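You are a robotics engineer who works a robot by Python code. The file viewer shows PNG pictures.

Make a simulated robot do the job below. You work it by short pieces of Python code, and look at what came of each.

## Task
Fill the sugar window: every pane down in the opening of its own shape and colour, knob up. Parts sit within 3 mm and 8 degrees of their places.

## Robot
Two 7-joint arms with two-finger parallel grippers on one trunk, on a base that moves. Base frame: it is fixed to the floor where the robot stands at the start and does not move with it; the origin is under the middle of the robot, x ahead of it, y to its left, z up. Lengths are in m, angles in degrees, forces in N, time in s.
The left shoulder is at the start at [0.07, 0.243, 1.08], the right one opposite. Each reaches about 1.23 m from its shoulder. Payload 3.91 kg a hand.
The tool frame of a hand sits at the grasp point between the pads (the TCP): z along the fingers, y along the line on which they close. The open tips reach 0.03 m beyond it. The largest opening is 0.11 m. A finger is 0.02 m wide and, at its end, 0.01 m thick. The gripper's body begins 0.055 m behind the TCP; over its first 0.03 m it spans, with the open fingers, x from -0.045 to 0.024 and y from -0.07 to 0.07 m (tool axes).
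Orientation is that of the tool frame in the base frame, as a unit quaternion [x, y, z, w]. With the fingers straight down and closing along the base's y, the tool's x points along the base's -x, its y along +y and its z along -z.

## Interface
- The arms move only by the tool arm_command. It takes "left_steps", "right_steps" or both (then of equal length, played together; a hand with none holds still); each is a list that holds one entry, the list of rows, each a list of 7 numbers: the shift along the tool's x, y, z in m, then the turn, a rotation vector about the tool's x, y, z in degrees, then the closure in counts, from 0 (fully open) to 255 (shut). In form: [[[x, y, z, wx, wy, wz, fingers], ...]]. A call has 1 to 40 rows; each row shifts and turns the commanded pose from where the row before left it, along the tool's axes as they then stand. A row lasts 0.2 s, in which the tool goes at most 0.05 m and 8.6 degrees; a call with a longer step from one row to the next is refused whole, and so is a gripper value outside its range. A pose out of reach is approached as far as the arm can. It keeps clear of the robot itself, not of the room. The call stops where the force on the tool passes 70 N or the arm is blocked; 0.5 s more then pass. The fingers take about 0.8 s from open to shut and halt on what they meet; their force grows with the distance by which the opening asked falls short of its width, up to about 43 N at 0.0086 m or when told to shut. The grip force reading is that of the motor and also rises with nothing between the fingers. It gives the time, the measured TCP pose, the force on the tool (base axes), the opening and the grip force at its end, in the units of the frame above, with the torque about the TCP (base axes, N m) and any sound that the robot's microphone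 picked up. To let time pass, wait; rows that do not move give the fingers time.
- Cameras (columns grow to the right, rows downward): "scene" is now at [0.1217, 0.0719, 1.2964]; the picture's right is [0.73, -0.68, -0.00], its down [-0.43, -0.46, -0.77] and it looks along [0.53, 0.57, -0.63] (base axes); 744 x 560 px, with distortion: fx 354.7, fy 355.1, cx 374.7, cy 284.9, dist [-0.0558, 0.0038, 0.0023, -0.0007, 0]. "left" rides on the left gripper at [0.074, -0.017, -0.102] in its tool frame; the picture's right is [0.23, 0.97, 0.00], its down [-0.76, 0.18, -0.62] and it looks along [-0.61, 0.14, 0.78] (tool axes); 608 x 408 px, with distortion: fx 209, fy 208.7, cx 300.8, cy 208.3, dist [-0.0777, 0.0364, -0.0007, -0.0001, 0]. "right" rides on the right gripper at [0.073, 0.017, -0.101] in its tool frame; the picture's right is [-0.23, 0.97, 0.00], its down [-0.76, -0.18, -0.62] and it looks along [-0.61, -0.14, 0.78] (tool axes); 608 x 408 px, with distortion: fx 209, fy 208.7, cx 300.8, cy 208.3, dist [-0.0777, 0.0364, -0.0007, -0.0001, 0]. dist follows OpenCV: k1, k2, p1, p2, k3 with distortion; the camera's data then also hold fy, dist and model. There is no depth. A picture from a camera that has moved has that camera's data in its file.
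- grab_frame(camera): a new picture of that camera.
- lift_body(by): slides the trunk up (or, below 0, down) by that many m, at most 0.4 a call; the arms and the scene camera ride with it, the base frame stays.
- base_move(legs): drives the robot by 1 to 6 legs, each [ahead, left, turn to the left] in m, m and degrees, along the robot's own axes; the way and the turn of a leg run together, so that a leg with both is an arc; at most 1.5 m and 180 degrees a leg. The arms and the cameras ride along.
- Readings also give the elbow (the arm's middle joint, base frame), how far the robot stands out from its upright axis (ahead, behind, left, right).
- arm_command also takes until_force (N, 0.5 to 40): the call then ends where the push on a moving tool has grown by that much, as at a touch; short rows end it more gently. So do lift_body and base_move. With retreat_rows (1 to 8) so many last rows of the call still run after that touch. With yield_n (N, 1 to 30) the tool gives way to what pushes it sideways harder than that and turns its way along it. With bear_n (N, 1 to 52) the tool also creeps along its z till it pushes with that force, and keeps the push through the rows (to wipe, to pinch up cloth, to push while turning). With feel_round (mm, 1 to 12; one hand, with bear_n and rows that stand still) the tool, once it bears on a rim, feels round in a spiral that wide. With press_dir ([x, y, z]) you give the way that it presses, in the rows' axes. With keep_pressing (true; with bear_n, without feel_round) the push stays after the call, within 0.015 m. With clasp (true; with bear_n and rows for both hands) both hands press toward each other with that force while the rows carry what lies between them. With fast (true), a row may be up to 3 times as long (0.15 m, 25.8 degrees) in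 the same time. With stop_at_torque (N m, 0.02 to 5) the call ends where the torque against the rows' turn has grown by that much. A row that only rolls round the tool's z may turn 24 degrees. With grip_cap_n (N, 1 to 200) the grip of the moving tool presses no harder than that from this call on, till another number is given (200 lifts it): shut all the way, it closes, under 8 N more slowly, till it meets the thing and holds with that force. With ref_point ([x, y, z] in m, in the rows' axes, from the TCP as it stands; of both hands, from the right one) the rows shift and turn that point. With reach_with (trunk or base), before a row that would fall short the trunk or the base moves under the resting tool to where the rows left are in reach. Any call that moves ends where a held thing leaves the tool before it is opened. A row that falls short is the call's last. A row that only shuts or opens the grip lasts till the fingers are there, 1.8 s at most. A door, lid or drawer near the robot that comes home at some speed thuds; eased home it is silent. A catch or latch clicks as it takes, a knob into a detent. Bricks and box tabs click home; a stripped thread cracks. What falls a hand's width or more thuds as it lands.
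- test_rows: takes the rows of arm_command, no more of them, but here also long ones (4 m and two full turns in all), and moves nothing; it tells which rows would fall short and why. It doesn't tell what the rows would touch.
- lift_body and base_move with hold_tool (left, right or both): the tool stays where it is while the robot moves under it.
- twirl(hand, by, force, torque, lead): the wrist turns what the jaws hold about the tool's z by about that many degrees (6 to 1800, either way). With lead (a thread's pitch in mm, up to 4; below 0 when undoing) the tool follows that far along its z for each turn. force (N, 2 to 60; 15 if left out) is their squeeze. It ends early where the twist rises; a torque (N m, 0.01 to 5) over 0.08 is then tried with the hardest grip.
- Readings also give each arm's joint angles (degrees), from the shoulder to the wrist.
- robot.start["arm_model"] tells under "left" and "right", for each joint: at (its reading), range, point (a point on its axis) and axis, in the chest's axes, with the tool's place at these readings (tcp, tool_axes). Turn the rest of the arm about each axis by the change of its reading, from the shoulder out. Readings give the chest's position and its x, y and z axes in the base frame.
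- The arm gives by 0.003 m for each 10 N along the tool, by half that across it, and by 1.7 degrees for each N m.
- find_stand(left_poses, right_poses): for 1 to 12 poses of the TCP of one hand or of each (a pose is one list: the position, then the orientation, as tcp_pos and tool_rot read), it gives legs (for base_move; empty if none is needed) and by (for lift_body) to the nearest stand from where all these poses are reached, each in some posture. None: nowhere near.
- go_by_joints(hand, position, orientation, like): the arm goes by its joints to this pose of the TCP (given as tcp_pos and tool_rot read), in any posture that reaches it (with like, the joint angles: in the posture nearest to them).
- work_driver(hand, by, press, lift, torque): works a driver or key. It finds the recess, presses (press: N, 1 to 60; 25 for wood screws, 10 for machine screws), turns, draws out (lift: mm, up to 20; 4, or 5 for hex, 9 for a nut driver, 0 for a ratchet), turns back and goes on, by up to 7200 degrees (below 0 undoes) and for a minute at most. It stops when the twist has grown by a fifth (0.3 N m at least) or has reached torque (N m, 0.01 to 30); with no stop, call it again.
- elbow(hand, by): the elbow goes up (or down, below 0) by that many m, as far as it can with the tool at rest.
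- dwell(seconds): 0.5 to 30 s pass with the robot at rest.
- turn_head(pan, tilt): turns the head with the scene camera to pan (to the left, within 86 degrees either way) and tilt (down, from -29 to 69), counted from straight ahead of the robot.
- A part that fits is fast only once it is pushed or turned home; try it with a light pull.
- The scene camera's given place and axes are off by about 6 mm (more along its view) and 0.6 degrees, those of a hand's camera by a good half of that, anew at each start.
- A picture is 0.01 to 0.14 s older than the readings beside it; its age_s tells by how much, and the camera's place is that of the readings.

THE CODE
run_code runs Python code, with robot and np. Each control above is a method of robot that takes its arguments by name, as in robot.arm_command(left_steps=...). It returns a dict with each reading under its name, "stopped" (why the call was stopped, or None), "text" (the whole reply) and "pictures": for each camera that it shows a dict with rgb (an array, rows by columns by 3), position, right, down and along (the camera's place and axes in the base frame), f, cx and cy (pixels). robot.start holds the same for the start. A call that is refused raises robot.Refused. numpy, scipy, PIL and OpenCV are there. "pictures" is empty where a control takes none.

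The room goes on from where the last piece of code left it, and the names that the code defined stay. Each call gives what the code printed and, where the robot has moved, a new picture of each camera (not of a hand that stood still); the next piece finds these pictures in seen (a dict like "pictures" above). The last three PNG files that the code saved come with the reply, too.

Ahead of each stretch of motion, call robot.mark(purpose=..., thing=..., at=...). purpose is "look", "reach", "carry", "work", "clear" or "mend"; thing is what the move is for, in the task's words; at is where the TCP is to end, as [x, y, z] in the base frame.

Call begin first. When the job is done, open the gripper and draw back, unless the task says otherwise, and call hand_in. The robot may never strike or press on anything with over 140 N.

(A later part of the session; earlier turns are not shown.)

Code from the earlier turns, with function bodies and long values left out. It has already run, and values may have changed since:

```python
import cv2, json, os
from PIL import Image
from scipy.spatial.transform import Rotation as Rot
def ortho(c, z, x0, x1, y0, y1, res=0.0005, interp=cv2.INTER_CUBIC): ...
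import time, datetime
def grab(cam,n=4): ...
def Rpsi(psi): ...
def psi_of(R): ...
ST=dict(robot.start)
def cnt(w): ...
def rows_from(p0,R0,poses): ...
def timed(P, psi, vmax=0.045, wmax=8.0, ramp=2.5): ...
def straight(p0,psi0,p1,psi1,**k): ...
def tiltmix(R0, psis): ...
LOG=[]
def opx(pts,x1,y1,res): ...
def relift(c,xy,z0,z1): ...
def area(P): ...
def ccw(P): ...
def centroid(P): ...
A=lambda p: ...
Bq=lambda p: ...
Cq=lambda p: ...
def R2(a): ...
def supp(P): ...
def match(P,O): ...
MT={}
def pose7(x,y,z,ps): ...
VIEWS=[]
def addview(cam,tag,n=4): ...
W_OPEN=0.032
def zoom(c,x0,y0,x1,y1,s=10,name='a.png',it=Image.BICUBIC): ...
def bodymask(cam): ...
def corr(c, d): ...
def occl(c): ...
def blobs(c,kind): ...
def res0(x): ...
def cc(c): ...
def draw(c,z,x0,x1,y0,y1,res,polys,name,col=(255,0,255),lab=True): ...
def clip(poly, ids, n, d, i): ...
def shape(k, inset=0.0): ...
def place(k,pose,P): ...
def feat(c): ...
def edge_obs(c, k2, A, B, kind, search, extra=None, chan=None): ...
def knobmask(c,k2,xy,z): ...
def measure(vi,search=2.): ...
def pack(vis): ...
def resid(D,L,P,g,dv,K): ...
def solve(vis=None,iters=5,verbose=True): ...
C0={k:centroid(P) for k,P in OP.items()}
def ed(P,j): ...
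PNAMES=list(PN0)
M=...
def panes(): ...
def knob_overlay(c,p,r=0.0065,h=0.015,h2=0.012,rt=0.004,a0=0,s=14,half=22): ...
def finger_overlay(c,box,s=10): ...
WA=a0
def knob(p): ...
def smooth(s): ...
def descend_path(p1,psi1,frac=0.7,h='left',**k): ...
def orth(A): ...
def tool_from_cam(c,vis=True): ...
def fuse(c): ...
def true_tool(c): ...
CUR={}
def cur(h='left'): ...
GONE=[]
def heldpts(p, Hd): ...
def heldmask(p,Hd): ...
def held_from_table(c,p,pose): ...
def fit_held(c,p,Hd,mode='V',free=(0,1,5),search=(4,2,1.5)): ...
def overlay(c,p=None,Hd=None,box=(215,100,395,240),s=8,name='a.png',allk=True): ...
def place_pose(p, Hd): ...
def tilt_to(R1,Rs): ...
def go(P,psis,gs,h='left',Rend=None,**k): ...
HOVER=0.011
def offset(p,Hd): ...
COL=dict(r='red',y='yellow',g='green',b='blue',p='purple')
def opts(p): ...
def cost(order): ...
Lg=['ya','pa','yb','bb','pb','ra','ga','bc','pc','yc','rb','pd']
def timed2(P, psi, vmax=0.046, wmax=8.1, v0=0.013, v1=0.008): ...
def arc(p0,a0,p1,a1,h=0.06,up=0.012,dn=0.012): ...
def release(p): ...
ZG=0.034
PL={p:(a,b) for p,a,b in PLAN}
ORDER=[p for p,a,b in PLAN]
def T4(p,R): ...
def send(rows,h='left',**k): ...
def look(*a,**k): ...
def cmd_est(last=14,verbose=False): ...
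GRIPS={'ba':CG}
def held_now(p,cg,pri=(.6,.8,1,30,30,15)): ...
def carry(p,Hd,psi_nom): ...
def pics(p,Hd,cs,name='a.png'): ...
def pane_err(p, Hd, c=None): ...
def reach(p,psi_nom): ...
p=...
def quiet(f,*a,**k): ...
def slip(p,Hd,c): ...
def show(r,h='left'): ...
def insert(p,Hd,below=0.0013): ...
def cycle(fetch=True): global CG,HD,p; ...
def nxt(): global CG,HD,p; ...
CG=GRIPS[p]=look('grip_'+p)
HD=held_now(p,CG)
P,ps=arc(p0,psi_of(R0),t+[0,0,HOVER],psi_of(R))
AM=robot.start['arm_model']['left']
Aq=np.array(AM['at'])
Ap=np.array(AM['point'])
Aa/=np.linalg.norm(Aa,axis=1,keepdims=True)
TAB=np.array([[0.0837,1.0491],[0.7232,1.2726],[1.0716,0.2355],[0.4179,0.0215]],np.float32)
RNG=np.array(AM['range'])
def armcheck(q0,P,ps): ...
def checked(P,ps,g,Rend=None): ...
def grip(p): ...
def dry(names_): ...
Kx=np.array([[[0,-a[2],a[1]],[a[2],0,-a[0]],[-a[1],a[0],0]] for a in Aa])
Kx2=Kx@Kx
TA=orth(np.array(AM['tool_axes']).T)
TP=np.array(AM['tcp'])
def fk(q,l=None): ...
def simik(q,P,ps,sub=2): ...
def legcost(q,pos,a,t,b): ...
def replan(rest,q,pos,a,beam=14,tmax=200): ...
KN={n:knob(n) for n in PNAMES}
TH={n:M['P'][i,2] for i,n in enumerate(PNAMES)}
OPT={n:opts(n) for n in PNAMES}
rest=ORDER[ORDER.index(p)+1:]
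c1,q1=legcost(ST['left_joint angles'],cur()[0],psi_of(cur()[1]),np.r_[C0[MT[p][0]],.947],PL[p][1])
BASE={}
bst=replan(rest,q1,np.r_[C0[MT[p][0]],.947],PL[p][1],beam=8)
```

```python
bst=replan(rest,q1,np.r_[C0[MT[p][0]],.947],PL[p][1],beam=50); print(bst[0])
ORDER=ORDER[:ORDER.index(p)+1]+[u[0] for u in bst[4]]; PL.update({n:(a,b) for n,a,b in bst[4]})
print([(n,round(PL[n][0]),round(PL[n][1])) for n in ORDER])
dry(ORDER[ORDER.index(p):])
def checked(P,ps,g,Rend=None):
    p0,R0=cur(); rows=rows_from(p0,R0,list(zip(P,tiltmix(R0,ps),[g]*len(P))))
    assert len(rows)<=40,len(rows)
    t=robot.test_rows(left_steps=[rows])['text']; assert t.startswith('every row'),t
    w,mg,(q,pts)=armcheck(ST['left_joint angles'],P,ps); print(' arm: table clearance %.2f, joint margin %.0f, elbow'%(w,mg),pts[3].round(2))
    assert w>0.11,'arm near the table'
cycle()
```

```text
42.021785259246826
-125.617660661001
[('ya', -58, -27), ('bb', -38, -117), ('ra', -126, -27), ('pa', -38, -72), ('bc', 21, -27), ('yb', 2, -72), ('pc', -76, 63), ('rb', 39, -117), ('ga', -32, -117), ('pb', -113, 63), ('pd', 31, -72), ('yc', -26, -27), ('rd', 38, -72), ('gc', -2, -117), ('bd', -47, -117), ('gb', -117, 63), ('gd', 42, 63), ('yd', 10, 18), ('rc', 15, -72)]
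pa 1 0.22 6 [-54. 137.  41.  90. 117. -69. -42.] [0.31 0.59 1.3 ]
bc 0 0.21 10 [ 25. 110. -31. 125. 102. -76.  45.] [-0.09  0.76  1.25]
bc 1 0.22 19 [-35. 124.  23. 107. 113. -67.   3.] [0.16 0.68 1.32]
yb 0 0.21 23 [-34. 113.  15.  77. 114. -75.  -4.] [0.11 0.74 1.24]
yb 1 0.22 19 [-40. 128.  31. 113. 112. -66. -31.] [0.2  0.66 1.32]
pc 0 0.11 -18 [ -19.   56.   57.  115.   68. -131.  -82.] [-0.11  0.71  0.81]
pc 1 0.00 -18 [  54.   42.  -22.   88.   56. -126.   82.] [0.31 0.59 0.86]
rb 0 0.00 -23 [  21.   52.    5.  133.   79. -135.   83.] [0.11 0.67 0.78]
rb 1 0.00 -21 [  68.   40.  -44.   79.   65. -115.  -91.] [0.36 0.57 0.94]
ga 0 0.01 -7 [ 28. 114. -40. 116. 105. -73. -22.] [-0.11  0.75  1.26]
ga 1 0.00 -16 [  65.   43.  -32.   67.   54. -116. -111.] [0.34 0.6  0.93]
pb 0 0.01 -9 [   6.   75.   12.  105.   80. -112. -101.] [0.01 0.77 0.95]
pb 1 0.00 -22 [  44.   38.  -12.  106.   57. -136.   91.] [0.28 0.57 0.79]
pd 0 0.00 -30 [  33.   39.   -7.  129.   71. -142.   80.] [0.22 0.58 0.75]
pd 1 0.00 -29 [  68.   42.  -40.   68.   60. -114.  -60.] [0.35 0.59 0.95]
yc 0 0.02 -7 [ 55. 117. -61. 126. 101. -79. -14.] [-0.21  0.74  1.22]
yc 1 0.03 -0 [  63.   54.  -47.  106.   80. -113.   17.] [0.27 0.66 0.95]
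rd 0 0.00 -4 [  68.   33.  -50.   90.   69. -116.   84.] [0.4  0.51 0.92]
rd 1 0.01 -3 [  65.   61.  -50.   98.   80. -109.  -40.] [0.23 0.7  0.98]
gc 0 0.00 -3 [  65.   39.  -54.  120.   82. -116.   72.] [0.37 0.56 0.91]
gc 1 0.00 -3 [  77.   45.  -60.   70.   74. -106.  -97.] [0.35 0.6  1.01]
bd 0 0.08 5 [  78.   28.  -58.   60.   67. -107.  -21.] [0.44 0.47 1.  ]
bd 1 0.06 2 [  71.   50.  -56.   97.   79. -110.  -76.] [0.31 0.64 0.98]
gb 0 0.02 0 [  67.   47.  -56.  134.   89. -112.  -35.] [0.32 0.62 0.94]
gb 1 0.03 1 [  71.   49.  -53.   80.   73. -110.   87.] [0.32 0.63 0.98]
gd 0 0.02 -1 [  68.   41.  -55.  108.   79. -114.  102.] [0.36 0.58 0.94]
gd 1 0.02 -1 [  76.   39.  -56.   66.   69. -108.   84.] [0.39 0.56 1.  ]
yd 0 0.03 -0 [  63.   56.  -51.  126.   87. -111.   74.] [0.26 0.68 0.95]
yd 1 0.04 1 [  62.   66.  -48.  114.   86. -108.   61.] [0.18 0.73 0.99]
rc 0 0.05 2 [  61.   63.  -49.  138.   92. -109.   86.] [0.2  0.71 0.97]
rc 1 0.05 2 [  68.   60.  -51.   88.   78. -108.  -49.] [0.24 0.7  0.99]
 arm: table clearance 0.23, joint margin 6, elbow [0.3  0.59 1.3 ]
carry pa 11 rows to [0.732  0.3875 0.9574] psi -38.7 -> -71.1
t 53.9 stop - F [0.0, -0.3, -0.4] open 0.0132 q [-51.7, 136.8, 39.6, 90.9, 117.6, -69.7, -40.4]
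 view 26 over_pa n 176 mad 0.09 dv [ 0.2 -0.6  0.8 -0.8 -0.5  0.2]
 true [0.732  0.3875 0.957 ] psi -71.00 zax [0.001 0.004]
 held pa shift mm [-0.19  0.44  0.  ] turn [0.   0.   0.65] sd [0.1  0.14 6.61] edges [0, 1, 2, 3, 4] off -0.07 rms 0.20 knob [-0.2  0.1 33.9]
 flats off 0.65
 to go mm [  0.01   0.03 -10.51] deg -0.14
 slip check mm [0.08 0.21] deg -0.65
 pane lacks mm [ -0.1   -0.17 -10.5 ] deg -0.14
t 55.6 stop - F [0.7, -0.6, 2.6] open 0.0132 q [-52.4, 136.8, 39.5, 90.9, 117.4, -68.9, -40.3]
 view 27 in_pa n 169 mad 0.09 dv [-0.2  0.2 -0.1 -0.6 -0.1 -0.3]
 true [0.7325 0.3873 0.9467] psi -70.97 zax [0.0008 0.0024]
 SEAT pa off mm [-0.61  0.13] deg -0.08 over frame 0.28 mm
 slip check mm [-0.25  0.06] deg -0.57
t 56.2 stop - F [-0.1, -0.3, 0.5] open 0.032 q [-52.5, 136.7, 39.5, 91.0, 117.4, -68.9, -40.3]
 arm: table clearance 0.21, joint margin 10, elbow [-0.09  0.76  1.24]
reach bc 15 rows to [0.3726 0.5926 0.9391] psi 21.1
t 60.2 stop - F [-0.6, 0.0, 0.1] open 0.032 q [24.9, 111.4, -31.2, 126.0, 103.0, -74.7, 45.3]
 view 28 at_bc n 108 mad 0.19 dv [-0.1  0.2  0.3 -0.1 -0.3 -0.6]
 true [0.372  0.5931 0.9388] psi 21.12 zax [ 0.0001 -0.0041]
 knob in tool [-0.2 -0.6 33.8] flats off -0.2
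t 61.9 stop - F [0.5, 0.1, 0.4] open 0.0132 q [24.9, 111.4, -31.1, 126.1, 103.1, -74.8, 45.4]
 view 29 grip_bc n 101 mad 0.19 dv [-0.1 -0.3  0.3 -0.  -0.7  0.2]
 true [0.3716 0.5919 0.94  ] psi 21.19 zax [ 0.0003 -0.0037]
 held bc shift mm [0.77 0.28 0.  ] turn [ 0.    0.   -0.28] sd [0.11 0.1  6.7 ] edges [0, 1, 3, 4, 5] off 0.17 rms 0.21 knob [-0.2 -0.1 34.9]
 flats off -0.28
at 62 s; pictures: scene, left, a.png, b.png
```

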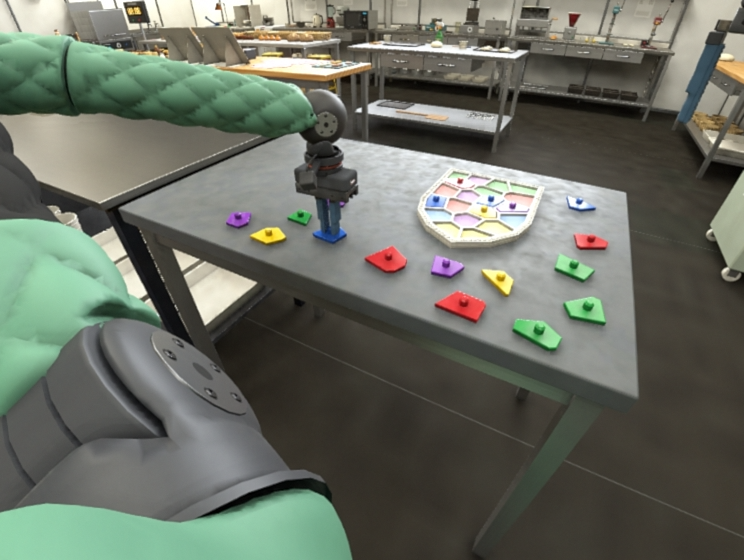

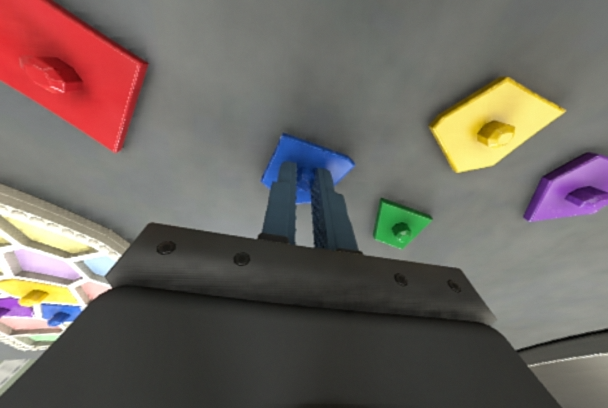

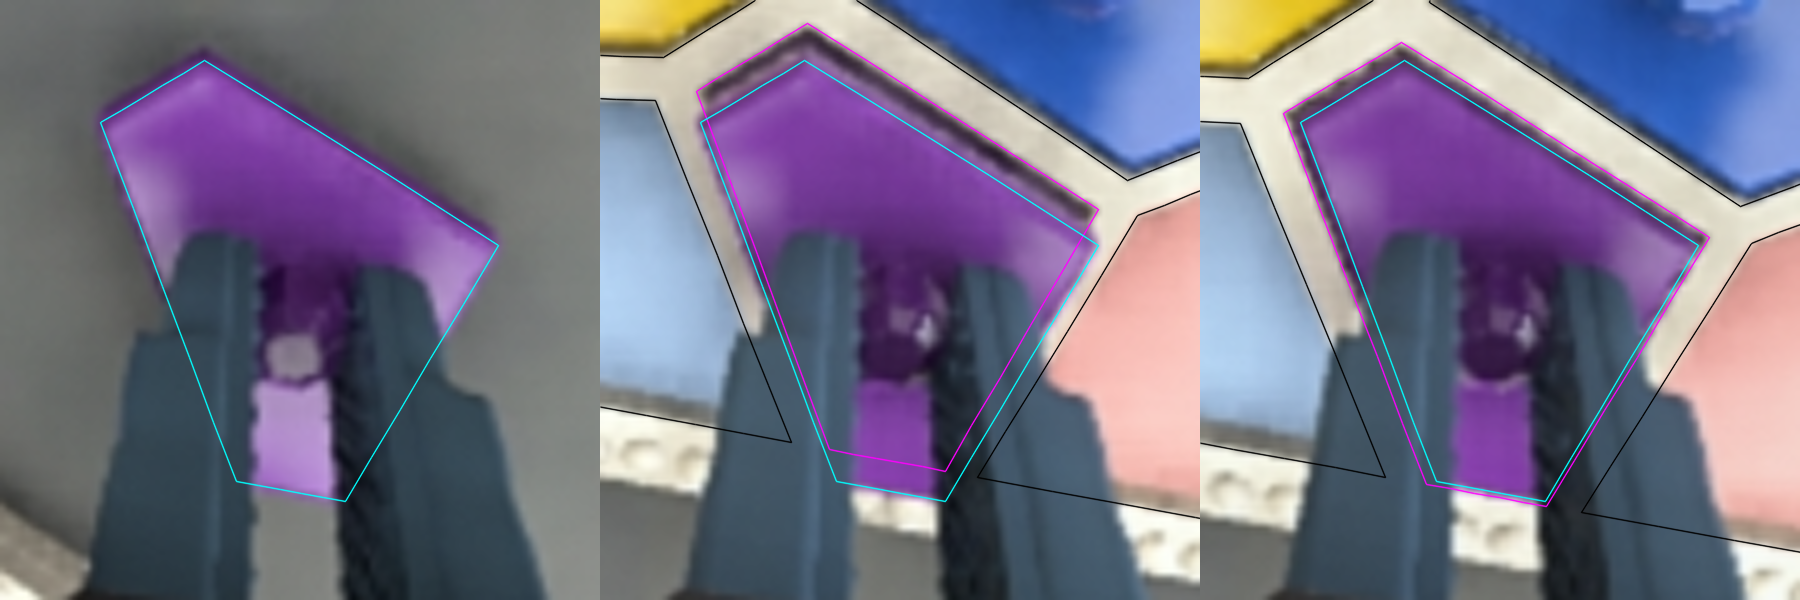

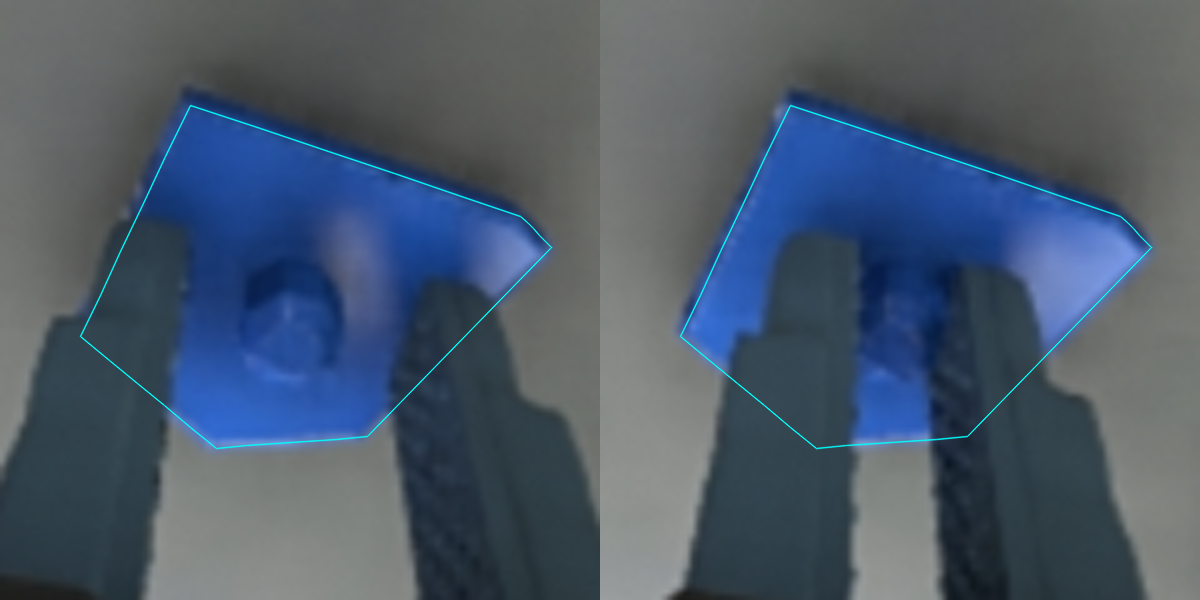

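```python
def opts(n):
    o=[]
    for k in range(-4,3):
        pl=WA+45*k
        for w in(-360,0,360):
            pk=pl+TH[n]+w
            if -165<=pk<=115 and abs(pk-pl)<200: o.append((pk,pl))
    return o
def legcost(q,pos,a,t,b):
    P,ps=arc(pos,a,t,b); o=simik(q,P,ps,2); Q=np.array([u[0] for u in o]); mg=np.minimum(Q-RNG[:,0],RNG[:,1]-Q).min()
    return len(P)+max(0,6-mg)*.6+max(0,Q[:,6].__abs__().max()-145)*.5+max(0,103-Q[:,1].min())*1.5+max(0,1.15-min(u[1][3][2] for u in o))*100,Q[-1]
def replan(rest,q,pos,a,beam=14):
    B=[(0,q,pos,a,[])]; t0=time.time()
    for step in range(len(rest)):
        N=[]
        for c0,q,pos,a,h in B:
            left=[n for n in rest if n not in [u[0] for u in h]]; cand=[n for n in left if n in Lg] or left
            for n in cand:
                t=np.r_[KN[n],.9395]; t2=np.r_[C0[MT[n][0]],.947]
                for pk,pl in [o for o in OPT[n] if abs(o[0]-a)<130]:
                    c1,q1=legcost(q,pos,a,t,pk)
                    if c1>BASE[n]+5: continue
                    c2,q2=legcost(q1,t,pk,t2,pl); N.append((c0+c1+c2-BASE[n],q2,t2,pl,h+[(n,pk,pl)]))
        B=sorted(N,key=lambda u:u[0])[:beam]
    print(time.time()-t0); return B[0]
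KN={n:knob(n) for n in PNAMES}; TH={n:M['P'][i,2] for i,n in enumerate(PNAMES)}; OPT={n:opts(n) for n in PNAMES}
rest=ORDER[ORDER.index(p)+1:]; pos1=np.r_[C0[MT[p][0]],.947]
c1,q1=legcost(ST['left_joint angles'],cur()[0],psi_of(cur()[1]),pos1,PL[p][1])
for n in rest:
    t=np.r_[KN[n],.9395]; t2=np.r_[C0[MT[n][0]],.947]; v=[]
    for pk,pl in OPT[n]:
        a_,qa=legcost(q1,pos1,PL[p][1],t,pk); b_,qb=legcost(qa,t,pk,t2,pl); v.append((a_+b_,round(pk),round(pl),round(qa[1]),round(fk(qa)[2][3][2],2),round(qb[1])))
    BASE[n]=min(v)[0]; print(n,[(round(u[0]),)+u[1:] for u in sorted(v)[:4]])
```

```text
yb [(25, -43, -117, 110, np.float64(1.22), 125), (25, 2, -72, 112, np.float64(1.24), 127), (26, -88, -162, 109, np.float64(1.21), 124), (27, 47, -27, 115, np.float64(1.26), 129)]
pc [(263, -125, 18, 57, np.float64(0.83), 135), (290, -80, 63, 56, np.float64(0.81), 42), (318, -35, 108, 54, np.float64(0.79), 32)]
rb [(32, -6, -162, 106, np.float64(1.23), 138), (34, 39, -117, 113, np.float64(1.29), 139), (39, 84, -72, 123, np.float64(1.37), 140)]
ga [(34, 103, 18, 119, np.float64(1.32), 136), (38, 58, -27, 114, np.float64(1.28), 134), (152, 13, -72, 111, np.float64(1.24), 46), (213, -77, -162, 65, np.float64(0.87), 135)]
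pb [(40, 67, -117, 107, np.float64(1.24), 125), (45, 112, -72, 116, np.float64(1.31), 126), (53, 22, -162, 98, np.float64(1.16), 124), (106, -113, 63, 86, np.float64(1.05), 134)]
pd [(26, -14, -117, 124, np.float64(1.34), 136), (28, 31, -72, 129, np.float64(1.38), 137), (29, -59, -162, 120, np.float64(1.31), 135), (32, 76, -27, 136, np.float64(1.43), 138)]
yc [(31, 65, 63, 124, np.float64(1.33), 135), (34, 110, 108, 127, np.float64(1.36), 139), (89, 20, 18, 122, np.float64(1.31), 139), (259, -115, -117, 56, np.float64(0.81), 134)]
rd [(39, -52, -162, 150, np.float64(1.32), 120), (42, -7, -117, 153, np.float64(1.35), 122), (48, 38, -72, 157, np.float64(1.37), 124), (59, 83, -27, 162, np.float64(1.4), 127)]
gc [(38, -47, -162, 148, np.float64(1.39), 136), (42, -2, -117, 153, np.float64(1.42), 137), (51, 43, -72, 158, np.float64(1.46), 139), (63, 88, -27, 165, np.float64(1.5), 140)]
bd [(40, -92, -162, 154, np.float64(1.24), 131), (41, -47, -117, 156, np.float64(1.25), 133), (44, -2, -72, 158, np.float64(1.27), 135), (48, 43, -27, 160, np.float64(1.28), 138)]
gb [(43, -72, 108, 141, np.float64(1.39), 151), (43, -117, 63, 138, np.float64(1.36), 146), (46, -162, 18, 136, np.float64(1.33), 143), (46, 18, -162, 149, np.float64(1.46), 132)]
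gd [(27, -93, -72, 143, np.float64(1.33), 145), (27, -48, -27, 146, np.float64(1.36), 146), (31, -3, 18, 149, np.float64(1.39), 149), (32, -138, -117, 141, np.float64(1.31), 143)]
yd [(17, -35, -27, 134, np.float64(1.37), 124), (17, 10, 18, 138, np.float64(1.4), 128), (18, -80, -72, 131, np.float64(1.34), 121), (23, -125, -117, 128, np.float64(1.31), 118)]
rc [(25, 15, -72, 133, np.float64(1.4), 126), (25, -30, -117, 128, np.float64(1.36), 125), (26, -75, -162, 125, np.float64(1.33), 123), (29, 60, -27, 140, np.float64(1.45), 128)]
at 62 s; pictures: none, as the robot has not moved
```

```python
def simik(q,P,ps,sub=2):
    q=np.array(q,float); out=[]; x,R,pts,ax=fk(q); PP=np.r_[[x],P]; aa=np.radians(np.r_[psi_of(R),ps]); aa[0]+=2*np.pi*round((aa[1]-aa[0])/2/np.pi)
    for i in range(len(P)):
        for f in np.arange(1,sub+1)/sub:
            pt=PP[i]+(PP[i+1]-PP[i])*f; a=aa[i]+(aa[i+1]-aa[i])*f; c_,s_=np.cos(a),np.sin(a); E=np.array([[-c_,-s_,0],[-s_,c_,0],[0,0,-1]])@R.T
            d=x-pts; J=np.r_[[ax[:,1]*d[:,2]-ax[:,2]*d[:,1],ax[:,2]*d[:,0]-ax[:,0]*d[:,2],ax[:,0]*d[:,1]-ax[:,1]*d[:,0]],ax.T]
            e=np.r_[pt-x,(E[2,1]-E[1,2])/2,(E[0,2]-E[2,0])/2,(E[1,0]-E[0,1])/2]
            qn=q+np.degrees(J.T@np.linalg.solve(J@J.T+1e-6*np.eye(6),e)); over=np.clip(qn,RNG[:,0]+1,RNG[:,1]-1)-qn
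            if over.any():
                j=np.abs(over).argmax(); nv=np.linalg.svd(J)[2][-1]
                if abs(nv[j])>.08: qn=qn+nv*np.clip(over[j]/nv[j],-8,8)
            q=qn; x,R,pts,ax=fk(q)
        out.append((q,pts))
    return out
def opts(n):
    return [(WA+45*k+TH[n]+w,WA+45*k) for k in range(-4,3) for w in(-360,0,360) if -165<=WA+45*k+TH[n]+w<=115 and abs(TH[n]+w)<230]
def legcost(q,pos,a,t,b):
    P,ps=arc(pos,a,t,b); o=simik(q,P,ps,2); Q=np.array([u[0] for u in o]); mg=np.minimum(Q-RNG[:,0],RNG[:,1]-Q).min()
    return len(P)+max(0,4-mg)*.7+max(0,Q[:,6].__abs__().max()-145)*.5+max(0,103-Q[:,1].min())*1.5+max(0,1.15-min(u[1][3][2] for u in o))*100,Q[-1]
OPT={n:opts(n) for n in PNAMES}
for n in rest:
    t=np.r_[KN[n],.9395]; t2=np.r_[C0[MT[n][0]],.947]; v=[]
    for pk,pl in OPT[n]:
        a_,qa=legcost(q1,pos1,PL[p][1],t,pk); b_,qb=legcost(qa,t,pk,t2,pl); v.append((a_+b_,round(pk),round(pl),round(qa[1]),round(qb[1])))
    BASE[n]=min(v)[0]
    if n=='pc': print(sorted(v))
bst=replan(rest,q1,pos1,PL[p][1],beam=25); print(bst[0])
ORDER=ORDER[:ORDER.index(p)+1]+[u[0] for u in bst[4]]; PL.update({n:(a,b) for n,a,b in bst[4]})
print([(n,round(PL[n][0]),round(PL[n][1])) for n in ORDER])
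dry(ORDER[ORDER.index(p):])
```

```text
[(np.float64(142.70016373650006), 100, -117, 126, 54), (np.float64(143.59694879909193), 55, -162, 124, 54), (np.float64(194.84060861933648), -80, 63, 64, 123), (np.float64(196.61765711851325), -125, 18, 64, 123), (np.float64(206.88114674323822), -35, 108, 64, 123)]
41.67258310317993
-88.70314605735302
[('ya', -58, -27), ('bb', -38, -117), ('ra', -126, -27), ('pa', -38, -72), ('bc', 21, -27), ('yb', 92, 18), ('pc', -35, 108), ('ga', 103, 18), ('yc', 110, 108), ('pb', 112, -72), ('pd', 31, -72), ('rb', 39, -117), ('gd', -93, -72), ('bd', -47, -117), ('gb', -162, 18), ('rd', 38, -72), ('gc', -47, -162), ('yd', -125, -117), ('rc', -75, -162)]
bc 1 0.22 19 [-37. 122.  26. 107. 111. -69.   3.] [0.16 0.69 1.31]
yb 0 0.21 25 [-33. 118.   7.  77. 121. -70.  83.] [0.13 0.72 1.28]
yb 1 0.22 15 [-37. 132.  25. 112. 115. -62.  56.] [0.2  0.64 1.36]
pc 0 0.21 16 [ 40. 123. -58. 115. 108. -69. -39.] [-0.2   0.71  1.3 ]
pc 1 0.22 8 [-45. 139.  20.  88. 129. -62. 124.] [0.27 0.58 1.35]
ga 0 0.21 8 [ 16. 120. -35. 116. 111. -64. 111.] [-0.09  0.72  1.33]
ga 1 0.22 8 [-58. 136.  35.  67. 125. -72.  24.] [0.31 0.6  1.27]
yc 0 0.21 9 [ 29. 126. -49. 126. 110. -62. 118.] [-0.17  0.69  1.35]
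yc 1 0.22 9 [-41. 138.  26. 105. 121. -60. 143.] [0.25 0.59 1.37]
pb 0 0.21 10 [  2. 107. -12. 105. 104. -77. 123.] [-0.02  0.76  1.23]
pb 1 0.22 21 [-45. 125.  36. 106. 110. -71. -37.] [0.2  0.68 1.29]
pd 0 0.21 15 [-27. 126.  19. 129. 109. -61.  79.] [0.14 0.67 1.36]
pd 1 0.22 3 [-63. 136.  44.  67. 119. -75. -60.] [0.33 0.6  1.25]
rb 0 0.21 5 [-10. 106.   9. 133. 100. -78.  83.] [0.02 0.76 1.22]
rb 1 0.22 3 [-63. 138.  50.  78. 115. -75. -91.] [0.34 0.58 1.25]
gd 0 0.21 4 [-54. 143.  47. 108. 113. -65. -39.] [0.33 0.55 1.33]
gd 1 0.22 1 [-65. 144.  46.  66. 121. -74. -54.] [0.38 0.54 1.25]
bd 0 0.21 -7 [-73. 152.  59.  59. 115. -79. -22.] [0.43 0.47 1.21]
bd 1 0.22 -6 [-62. 130.  56.  97. 107. -77. -78.] [0.29 0.64 1.24]
gb 0 0.21 6 [-58. 131.  61. 134. 102. -73. -84.] [0.29 0.63 1.27]
gb 1 0.22 7 [-59. 134.  44.  79. 116. -73.  39.] [0.31 0.61 1.26]
rd 0 0.21 1 [-62. 146.  53.  90. 114. -71.  82.] [0.38 0.52 1.28]
rd 1 0.22 1 [-61. 118.  57.  98. 102. -82. -41.] [0.21 0.71 1.2 ]
gc 0 0.21 6 [-60. 139.  60. 120. 105. -72.  24.] [0.34 0.57 1.28]
gc 1 0.22 1 [ -65.  138.   50.   69.  116.  -77. -145.] [0.34 0.59 1.24]
yd 0 0.21 2 [-44. 128.  41. 126. 107. -67. -66.] [0.22 0.65 1.32]
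yd 1 0.22 19 [-42. 118.  36. 113. 106. -74. -78.] [0.16 0.71 1.27]
rc 0 0.21 6 [-35. 124.  34. 138. 105. -66. -11.] [0.16 0.68 1.33]
rc 1 0.22 6 [ -54.  123.   43.   88.  110.  -76. -142.] [0.22 0.68 1.25]
at 62 s; pictures: none, as the robot has not moved
```

```python
_armcheck=armcheck
def nullshift(q,deg):
    q=np.array(q,float); x,R,pts,ax=fk(q); J=np.r_[np.cross(ax,x-pts).T,ax.T]; nv=np.linalg.svd(J)[2][-1]
    if fk(q+nv)[2][3][2]<pts[3][2]: nv=-nv
    return q+nv*deg
def armcheck(q0,P,ps):
    o=[_armcheck(nullshift(q0,d),P,ps) for d in(0,-4,3)]
    return min(u[0] for u in o),o[0][1],o[0][2]
cycle()
```

```text
arm: table clearance 0.05, joint margin 19, elbow [0.16 0.69 1.31]
Traceback (most recent call last):
  File "code41", line 10, in <module>
    cycle()
    ~~~~~^^
  File "code32", line 28, in cycle
    HD=carry(p,HD,PL[p][1]); co=VIEWS[-1]; s=slip(p,HD,co); d,da=pane_err(p,HD); print(' pane lacks mm',(d*1e3).round(2),'deg %.2f'%da)
  File "code30", line 10, in carry
    P,ps=arc(p0,a0,t+[0,0,HOVER],a1); checked(P,ps,255)
                                      ~~~~~~~^^^^^^^^^^
  File "code38", line 11, in checked
    assert w>0.11,'arm near the table'
           ^^^^^^
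AssertionError: arm near the table
at 62 s; pictures: scene
```

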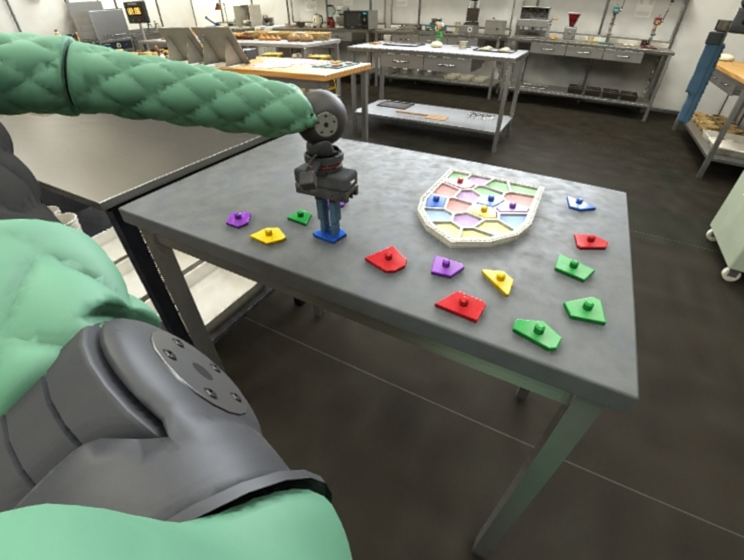

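```python
t,R=place_pose(p,HD); p0,R0=cmd_est(); P,ps=arc(p0,psi_of(R0),t+[0,0,HOVER],psi_of(R))
for d in(3,0,-1,-2,-3,-4,-6):
    q0=nullshift(ST['left_joint angles'],d)
    for sub in(2,6):
        o=simik(q0,P,ps,sub); print(d,sub,fk(q0)[2][3].round(3),'min q2 %.0f'%min(u[0][1] for u in o),o[-1][0].round(0),o[-1][1][3].round(2))
for q,pts in simik(ST['left_joint angles'],P,ps,6): print(q.round(0),pts[3].round(3))
print(ST['left_elbow'],fk(np.array(ST['left_joint angles']))[0],cur()[0])
```

```text
3 2 [-0.092  0.748  1.27 ] min q2 102 [-36. 122.  27. 107. 111. -70.   3.] [0.16 0.69 1.3 ]
3 6 [-0.092  0.748  1.27 ] min q2 103 [-36. 123.  26. 107. 112. -70.   3.] [0.16 0.69 1.31]
0 2 [-0.094  0.752  1.258] min q2 98 [-36. 122.  26. 107. 112. -70.   3.] [0.16 0.69 1.31]
0 6 [-0.094  0.752  1.258] min q2 98 [-36. 122.  27. 107. 111. -70.   3.] [0.16 0.69 1.3 ]
-1 2 [-0.095  0.754  1.254] min q2 97 [-35. 123.  24. 107. 113. -69.   2.] [0.16 0.69 1.32]
-1 6 [-0.095  0.754  1.254] min q2 96 [-37. 122.  27. 107. 111. -70.   3.] [0.16 0.69 1.3 ]
-2 2 [-0.095  0.755  1.25 ] min q2 96 [-37. 121.  28. 107. 111. -71.   3.] [0.16 0.69 1.3 ]
-2 6 [-0.095  0.755  1.25 ] min q2 94 [-36. 122.  26. 107. 111. -70.   3.] [0.16 0.69 1.3 ]
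-3 2 [-0.095  0.756  1.246] min q2 65 [  58.   65.  -42.  107.   82. -111.    8.] [0.18 0.72 0.97]
-3 6 [-0.095  0.756  1.246] min q2 64 [  58.   65.  -41.  107.   82. -112.    8.] [0.18 0.72 0.97]
-4 2 [-0.096  0.757  1.243] min q2 65 [  58.   65.  -42.  107.   82. -111.    8.] [0.18 0.72 0.97]
-4 6 [-0.096  0.757  1.243] min q2 64 [  58.   65.  -41.  107.   82. -112.    8.] [0.18 0.72 0.97]
-6 2 [-0.096  0.76   1.235] min q2 65 [  58.   65.  -42.  107.   82. -111.    8.] [0.18 0.72 0.97]
-6 6 [-0.096  0.76   1.235] min q2 64 [  58.   65.  -41.  107.   82. -112.    8.] [0.18 0.72 0.97]
[ 24. 110. -29. 125. 104. -77.  45.] [-0.088  0.755  1.252]
[ 21. 106. -20. 123. 104. -83.  41.] [-0.065  0.765  1.224]
[ 10.  98.  -3. 120. 101. -92.  38.] [-0.024  0.777  1.164]
[ -8. 105.  11. 118. 105. -86.  31.] [0.01  0.762 1.223]
[-17. 111.  17. 115. 108. -81.  23.] [0.045 0.744 1.265]
[-23. 115.  21. 112. 110. -78.  16.] [0.081 0.726 1.291]
[-29. 119.  24. 109. 112. -75.   9.] [0.117 0.708 1.306]
[-34. 121.  27. 107. 112. -73.   4.] [0.145 0.695 1.31 ]
[-36. 122.  27. 107. 112. -71.   3.] [0.155 0.692 1.307]
[-36. 122.  27. 107. 111. -70.   3.] [0.158 0.692 1.304]
[-0.0936, 0.7512, 1.2556] [0.3645 0.5874 0.9488] [0.3725 0.5925 0.9393]
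at 62 s; pictures: none, as the robot has not moved
```

```python
def arc(p0,a0,p1,a1,h=0.06,up=0.012,dn=0.012,late=0.,bow=0.):
    s=np.linspace(0,1,400)[:,None]; A=p0+[0,0,up]; B=p1+[0,0,dn]; e=np.array([0,0,h])
    C=(1-s)**3*A+3*s*(1-s)**2*(A+e)+3*s*s*(1-s)*(B+e)+s**3*B
    w=smooth(s[:,0]); d=(B-A)[:2]; C[:,:2]+=np.outer(4*w*(1-w)*bow,[-d[1],d[0]])
    P=np.r_[np.linspace(p0,A,20)[:-1],C,np.linspace(B,p1,20)[1:]]
    u=w**(1+late) if late>=0 else 1-(1-w)**(1-late)
    return timed2(P,a0+np.r_[np.zeros(19),u,np.ones(19)]*(a1-a0))
def margin(q0,P,ps):
    # how far the elbow may lie lower (deg of self-motion) before the arm nears the table
    for d in(0,-2,-4,-6,-8,-11,-15):
        if _armcheck(nullshift(q0,d),P,ps)[0]<0.125: return -d
    return 20
for h in(.06,.035):
  for late in(0,1,2):
    for bow in(-.15,0,.15):
        P,ps=arc(p0,psi_of(R0),t+[0,0,HOVER],psi_of(R),h=h,late=late,bow=bow)
        o=simik(ST['left_joint angles'],P,ps,4); print(h,late,bow,len(P),'minq2 %.0f'%min(u[0][1] for u in o),margin(ST['left_joint angles'],P,ps),o[-1][1][3].round(2))
```

```text
0.06 0 -0.15 10 minq2 99 4 [0.16 0.69 1.3 ]
0.06 0 0 10 minq2 98 4 [0.16 0.69 1.3 ]
0.06 0 0.15 10 minq2 98 4 [0.16 0.69 1.3 ]
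0.06 1 -0.15 11 minq2 100 4 [0.16 0.7  1.3 ]
0.06 1 0 11 minq2 98 4 [0.16 0.7  1.3 ]
0.06 1 0.15 11 minq2 98 4 [0.16 0.7  1.3 ]
0.06 2 -0.15 11 minq2 99 4 [0.16 0.7  1.3 ]
0.06 2 0 11 minq2 99 4 [0.16 0.7  1.3 ]
0.06 2 0.15 11 minq2 98 4 [0.16 0.7  1.3 ]
0.035 0 -0.15 10 minq2 96 2 [0.16 0.69 1.3 ]
0.035 0 0 10 minq2 96 2 [0.16 0.69 1.31]
0.035 0 0.15 10 minq2 95 2 [0.16 0.69 1.31]
0.035 1 -0.15 10 minq2 99 4 [0.16 0.7  1.29]
0.035 1 0 10 minq2 104 2 [0.16 0.7  1.29]
0.035 1 0.15 10 minq2 100 2 [0.16 0.7  1.29]
0.035 2 -0.15 11 minq2 96 4 [0.16 0.7  1.29]
0.035 2 0 11 minq2 96 2 [0.16 0.7  1.29]
0.035 2 0.15 11 minq2 94 2 [0.16 0.7  1.3 ]
at 62 s; pictures: none, as the robot has not moved
```

```python
def raised(q,dz):
    q=np.array(q,float); z0=fk(q)[2][3][2]
    while fk(q)[2][3][2]<z0+dz and q[1]<146: q=nullshift(q,.5)
    return q
def dry2(q,names_):
    pos,R=cur(); a=psi_of(R); out=[]
    for i,n in enumerate(names_):
        for leg,(t,b) in enumerate(((np.r_[knob(n),.9395],PL[n][0]),(np.r_[C0[MT[n][0]],.947],PL[n][1]))):
            if i==0 and leg==0 and n in GONE: continue
            P,ps=arc(pos,a,t,b); m=margin(q,P,ps); o=simik(q,P,ps); q=o[-1][0]; pos,a=t,b; out.append('%s%d m%d q2 %.0f-%.0f'%(n,leg,m,min(u[0][1] for u in o),max(u[0][1] for u in o)))
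    print(' | '.join(out))
for dz in(0,.06,.10,.14):
    q=raised(ST['left_joint angles'],dz); print(dz,q.round(0)); dry2(q,ORDER[ORDER.index(p):ORDER.index(p)+8])
```

```text
0 [ 25. 111. -31. 126. 103. -75.  45.]
bc1 m4 q2 98-122 | yb0 m20 q2 118-122 | yb1 m20 q2 119-132 | pc0 m20 q2 94-131 | pc1 m6 q2 106-139 | ga0 m20 q2 119-139 | ga1 m20 q2 113-136 | yc0 m6 q2 111-136 | yc1 m15 q2 116-138 | pb0 m20 q2 108-138 | pb1 m20 q2 108-125 | pd0 m20 q2 124-126 | pd1 m20 q2 126-136 | rb0 m20 q2 106-136 | rb1 m20 q2 107-138
0.06 [ 16. 118. -28. 126. 107. -67.  43.]
bc1 m20 q2 113-124 | yb0 m20 q2 122-124 | yb1 m20 q2 122-134 | pc0 m20 q2 108-134 | pc1 m6 q2 108-140 | ga0 m20 q2 121-140 | ga1 m20 q2 115-137 | yc0 m20 q2 113-136 | yc1 m20 q2 119-139 | pb0 m20 q2 111-139 | pb1 m20 q2 111-125 | pd0 m20 q2 124-128 | pd1 m20 q2 127-137 | rb0 m20 q2 108-136 | rb1 m20 q2 108-138
0.1 [ 11. 123. -27. 126. 110. -62.  41.]
bc1 m20 q2 119-127 | yb0 m20 q2 125-127 | yb1 m20 q2 126-138 | pc0 m20 q2 115-137 | pc1 m11 q2 116-145 | ga0 m20 q2 128-145 | ga1 m20 q2 123-138 | yc0 m20 q2 122-138 | yc1 m20 q2 131-146 | pb0 m20 q2 122-145 | pb1 m20 q2 119-127 | pd0 m20 q2 126-133 | pd1 m20 q2 130-137 | rb0 m20 q2 117-137 | rb1 m20 q2 117-139
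0.14 [  7. 127. -26. 126. 114. -56.  39.]
bc1 m20 q2 124-129 | yb0 m20 q2 129-130 | yb1 m20 q2 129-141 | pc0 m20 q2 120-141 | pc1 m15 q2 121-146 | ga0 m20 q2 130-146 | ga1 m20 q2 125-139 | yc0 m20 q2 124-139 | yc1 m20 q2 134-146 | pb0 m20 q2 123-146 | pb1 m20 q2 120-127 | pd0 m20 q2 127-133 | pd1 m20 q2 130-137 | rb0 m20 q2 117-137 | rb1 m20 q2 118-139
at 62 s; pictures: none, as the robot has not moved
```

```python
robot.mark(purpose='carry',thing='blue pane (elbow up, to keep it off the table)',at=t.round(4).tolist())
p0,R0=cmd_est()
r=send(rows_from(p0,R0,[(p0+[0,0,z],R0,255) for z in(.012,.026)]))
r=robot.elbow(hand='left',by=0.10); ST.update(r); LOG.append({a:b for a,b in r.items() if a!='pictures'}); show(r); print(r['left_elbow'],r['left_tcp_pos'],cmd_est()[0])
def carry(p,Hd,psi_nom,**k):
    t,R=place_pose(p,Hd); a1=psi_nom+(psi_of(R)-psi_nom+180)%360-180; CUR['left']=cmd_est(); p0,R0=cur(); a0=psi_of(R0)
    if p0[2]>.955: k=dict(up=.001,h=.05)
    P,ps=arc(p0,a0,t+[0,0,HOVER],a1,**k); checked(P,ps,255)
    robot.mark(purpose='carry',thing=COL[p[0]]+' pane',at=t.round(4).tolist())
    print('carry',p,len(P),'rows to',P[-1],'psi %.1f -> %.1f'%(a0,a1))
    r=go(P,ps,255); assert r['stopped'] is None and r['left_opening']>.011
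    c=look('over_'+p,held=heldmask(p,Hd)); return quiet(held_now,p,GRIPS[p])
cycle()
```

```text
t 62.7 stop - F [0.5, 1.3, -0.2] open 0.0132 q [25.8, 112.1, -29.3, 125.6, 105.2, -76.9, 44.7]
t 63.8 stop - F [0.1, -0.3, -0.5] open 0.0132 q [14.9, 121.7, -26.1, 125.6, 111.4, -65.9, 40.7]
[-0.0854, 0.7112, 1.3514] [0.3721, 0.5932, 0.9643] [0.3725 0.5925 0.9653]
 arm: table clearance 0.23, joint margin 20, elbow [0.16 0.67 1.34]
carry bc 10 rows to [0.5857 0.4845 0.9584] psi 21.1 -> -27.1
t 66.8 stop - F [0.7, 0.2, -0.6] open 0.0132 q [-31.1, 125.6, 19.7, 108.4, 114.7, -66.3, 2.0]
 view 30 over_bc n 73 mad 0.19 dv [ 0.3 -0.4  1.   1.4  1.2  0.8]
 true [0.5852 0.4851 0.9581] psi -27.03 zax [0.0009 0.0046]
 slip check mm [ 1.42 -1.33] deg -0.65
 pane lacks mm [  0.39  -1.02 -10.69] deg -0.04
CHECK
at 67 s; pictures: scene, left, a.png
```

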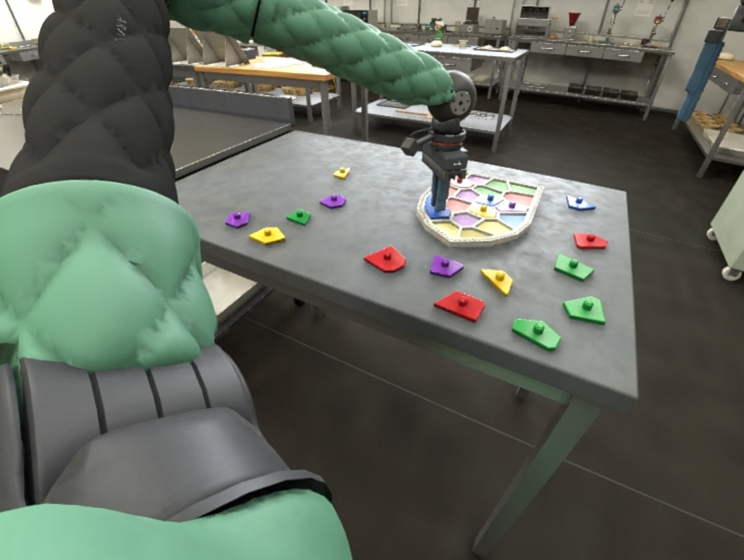

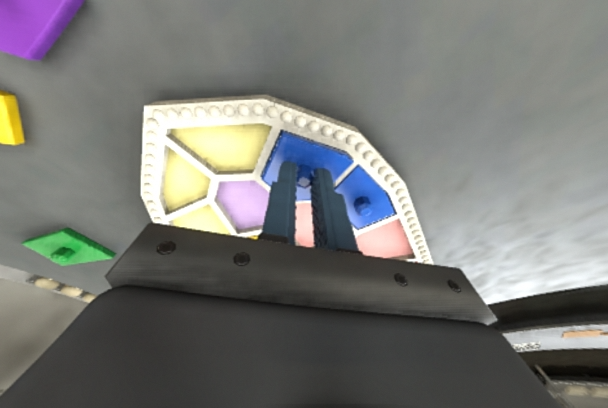

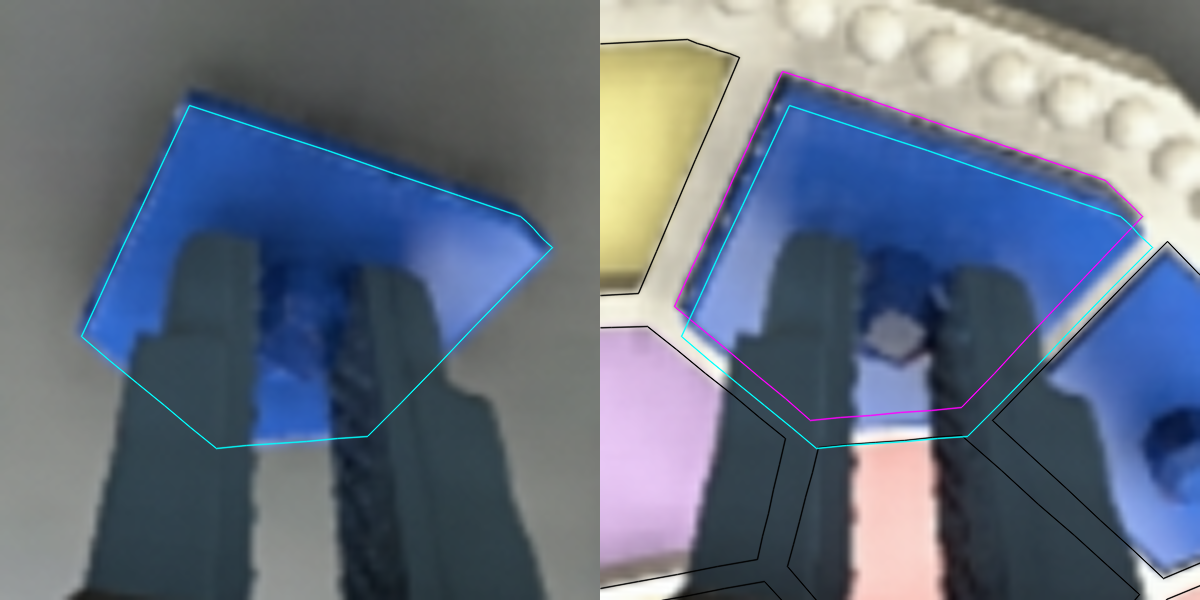

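```python
co=VIEWS[-1]; co2=grab('left',6); co['rgbf']=co2['rgbf']; co['rgb']=co2['rgb']
for k_ in('V',): co.pop(k_,None)
box=(252,120,364,215)
a=cv2.resize(CG['rgb'][box[1]:box[3],box[0]:box[2]],None,fx=8,fy=8,interpolation=cv2.INTER_CUBIC); b=cv2.resize(co['rgb'][box[1]:box[3],box[0]:box[2]],None,fx=8,fy=8,interpolation=cv2.INTER_CUBIC)
Image.fromarray(np.clip((np.hstack([a,b])/255.)**.7*255,0,255).astype(np.uint8)).save('a.png')
for free in((0,1,5),(0,1,2,5),(0,1,2,4,5)):
    print(free); fit_held(CG,p,HD,'C',free=free,pri=(4,4,4,60,60,60)); fit_held(co,p,HD,'C',free=free,pri=(4,4,4,60,60,60),search=(5,2.5,1.5))
print([(l['clock'],l['left_opening'],l['left_grip_force'],l['left_force']) for l in LOG[-5:]])
sc=grab('scene',2); zoom(sc,405,160,495,235,12,'b.png')
```

```text
(0, 1, 5)
 held bc shift mm [ 0.78 -0.11  0.  ] turn [0.   0.   1.65] sd [0.12 0.11 7.56] edges [0, 1, 2, 3, 4, 5] off 0.64 rms 0.27 knob [ 0.6 -0.2 35. ]
 held bc shift mm [ 2.21 -1.44  0.  ] turn [0.   0.   0.99] sd [0.09 0.11 5.88] edges [0, 1, 2, 3, 4, 5] off -0.53 rms 0.23 knob [ 2.  -1.5 35. ]
(0, 1, 2, 5)
 held bc shift mm [ 1.78 -0.37 -1.96] turn [0.   0.   1.56] sd [0.83 0.22 1.58 7.54] edges [0, 1, 2, 3, 4, 5] off 0.19 rms 0.30 knob [ 1.6 -0.4 33. ]
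 held bc shift mm [ 1.3  -1.22  1.78] turn [0.   0.   0.91] sd [0.73 0.22 1.44 5.77] edges [0, 1, 2, 3, 4, 5] off -0.13 rms 0.22 knob [ 1.1 -1.3 36.7]
(0, 1, 2, 4, 5)
 held bc shift mm [ 1.79 -0.38 -1.99] turn [ 0.   -0.82  1.79] sd [ 0.76  0.21  1.44 14.73  7.5 ] edges [0, 1, 2, 3, 4, 5] off 0.11 rms 0.27 knob [ 1.6 -0.5 33. ]
 held bc shift mm [ 1.29 -1.21  1.84] turn [0.   0.29 0.9 ] sd [ 0.71  0.21  1.4  11.68  6.48] edges [0, 1, 2, 3, 4, 5] off -0.09 rms 0.21 knob [ 1.1 -1.3 36.8]
[(60.2, 0.032, 0.1, [-0.6, 0.0, 0.1]), (61.9, 0.0132, 19.2, [0.5, 0.1, 0.4]), (62.7, 0.0132, 18.6, [0.5, 1.3, -0.2]), (63.8, 0.0132, 18.6, [0.1, -0.3, -0.5]), (66.8, 0.0132, 18.4, [0.7, 0.2, -0.6])]
at 67 s; pictures: a.png, b.png
```

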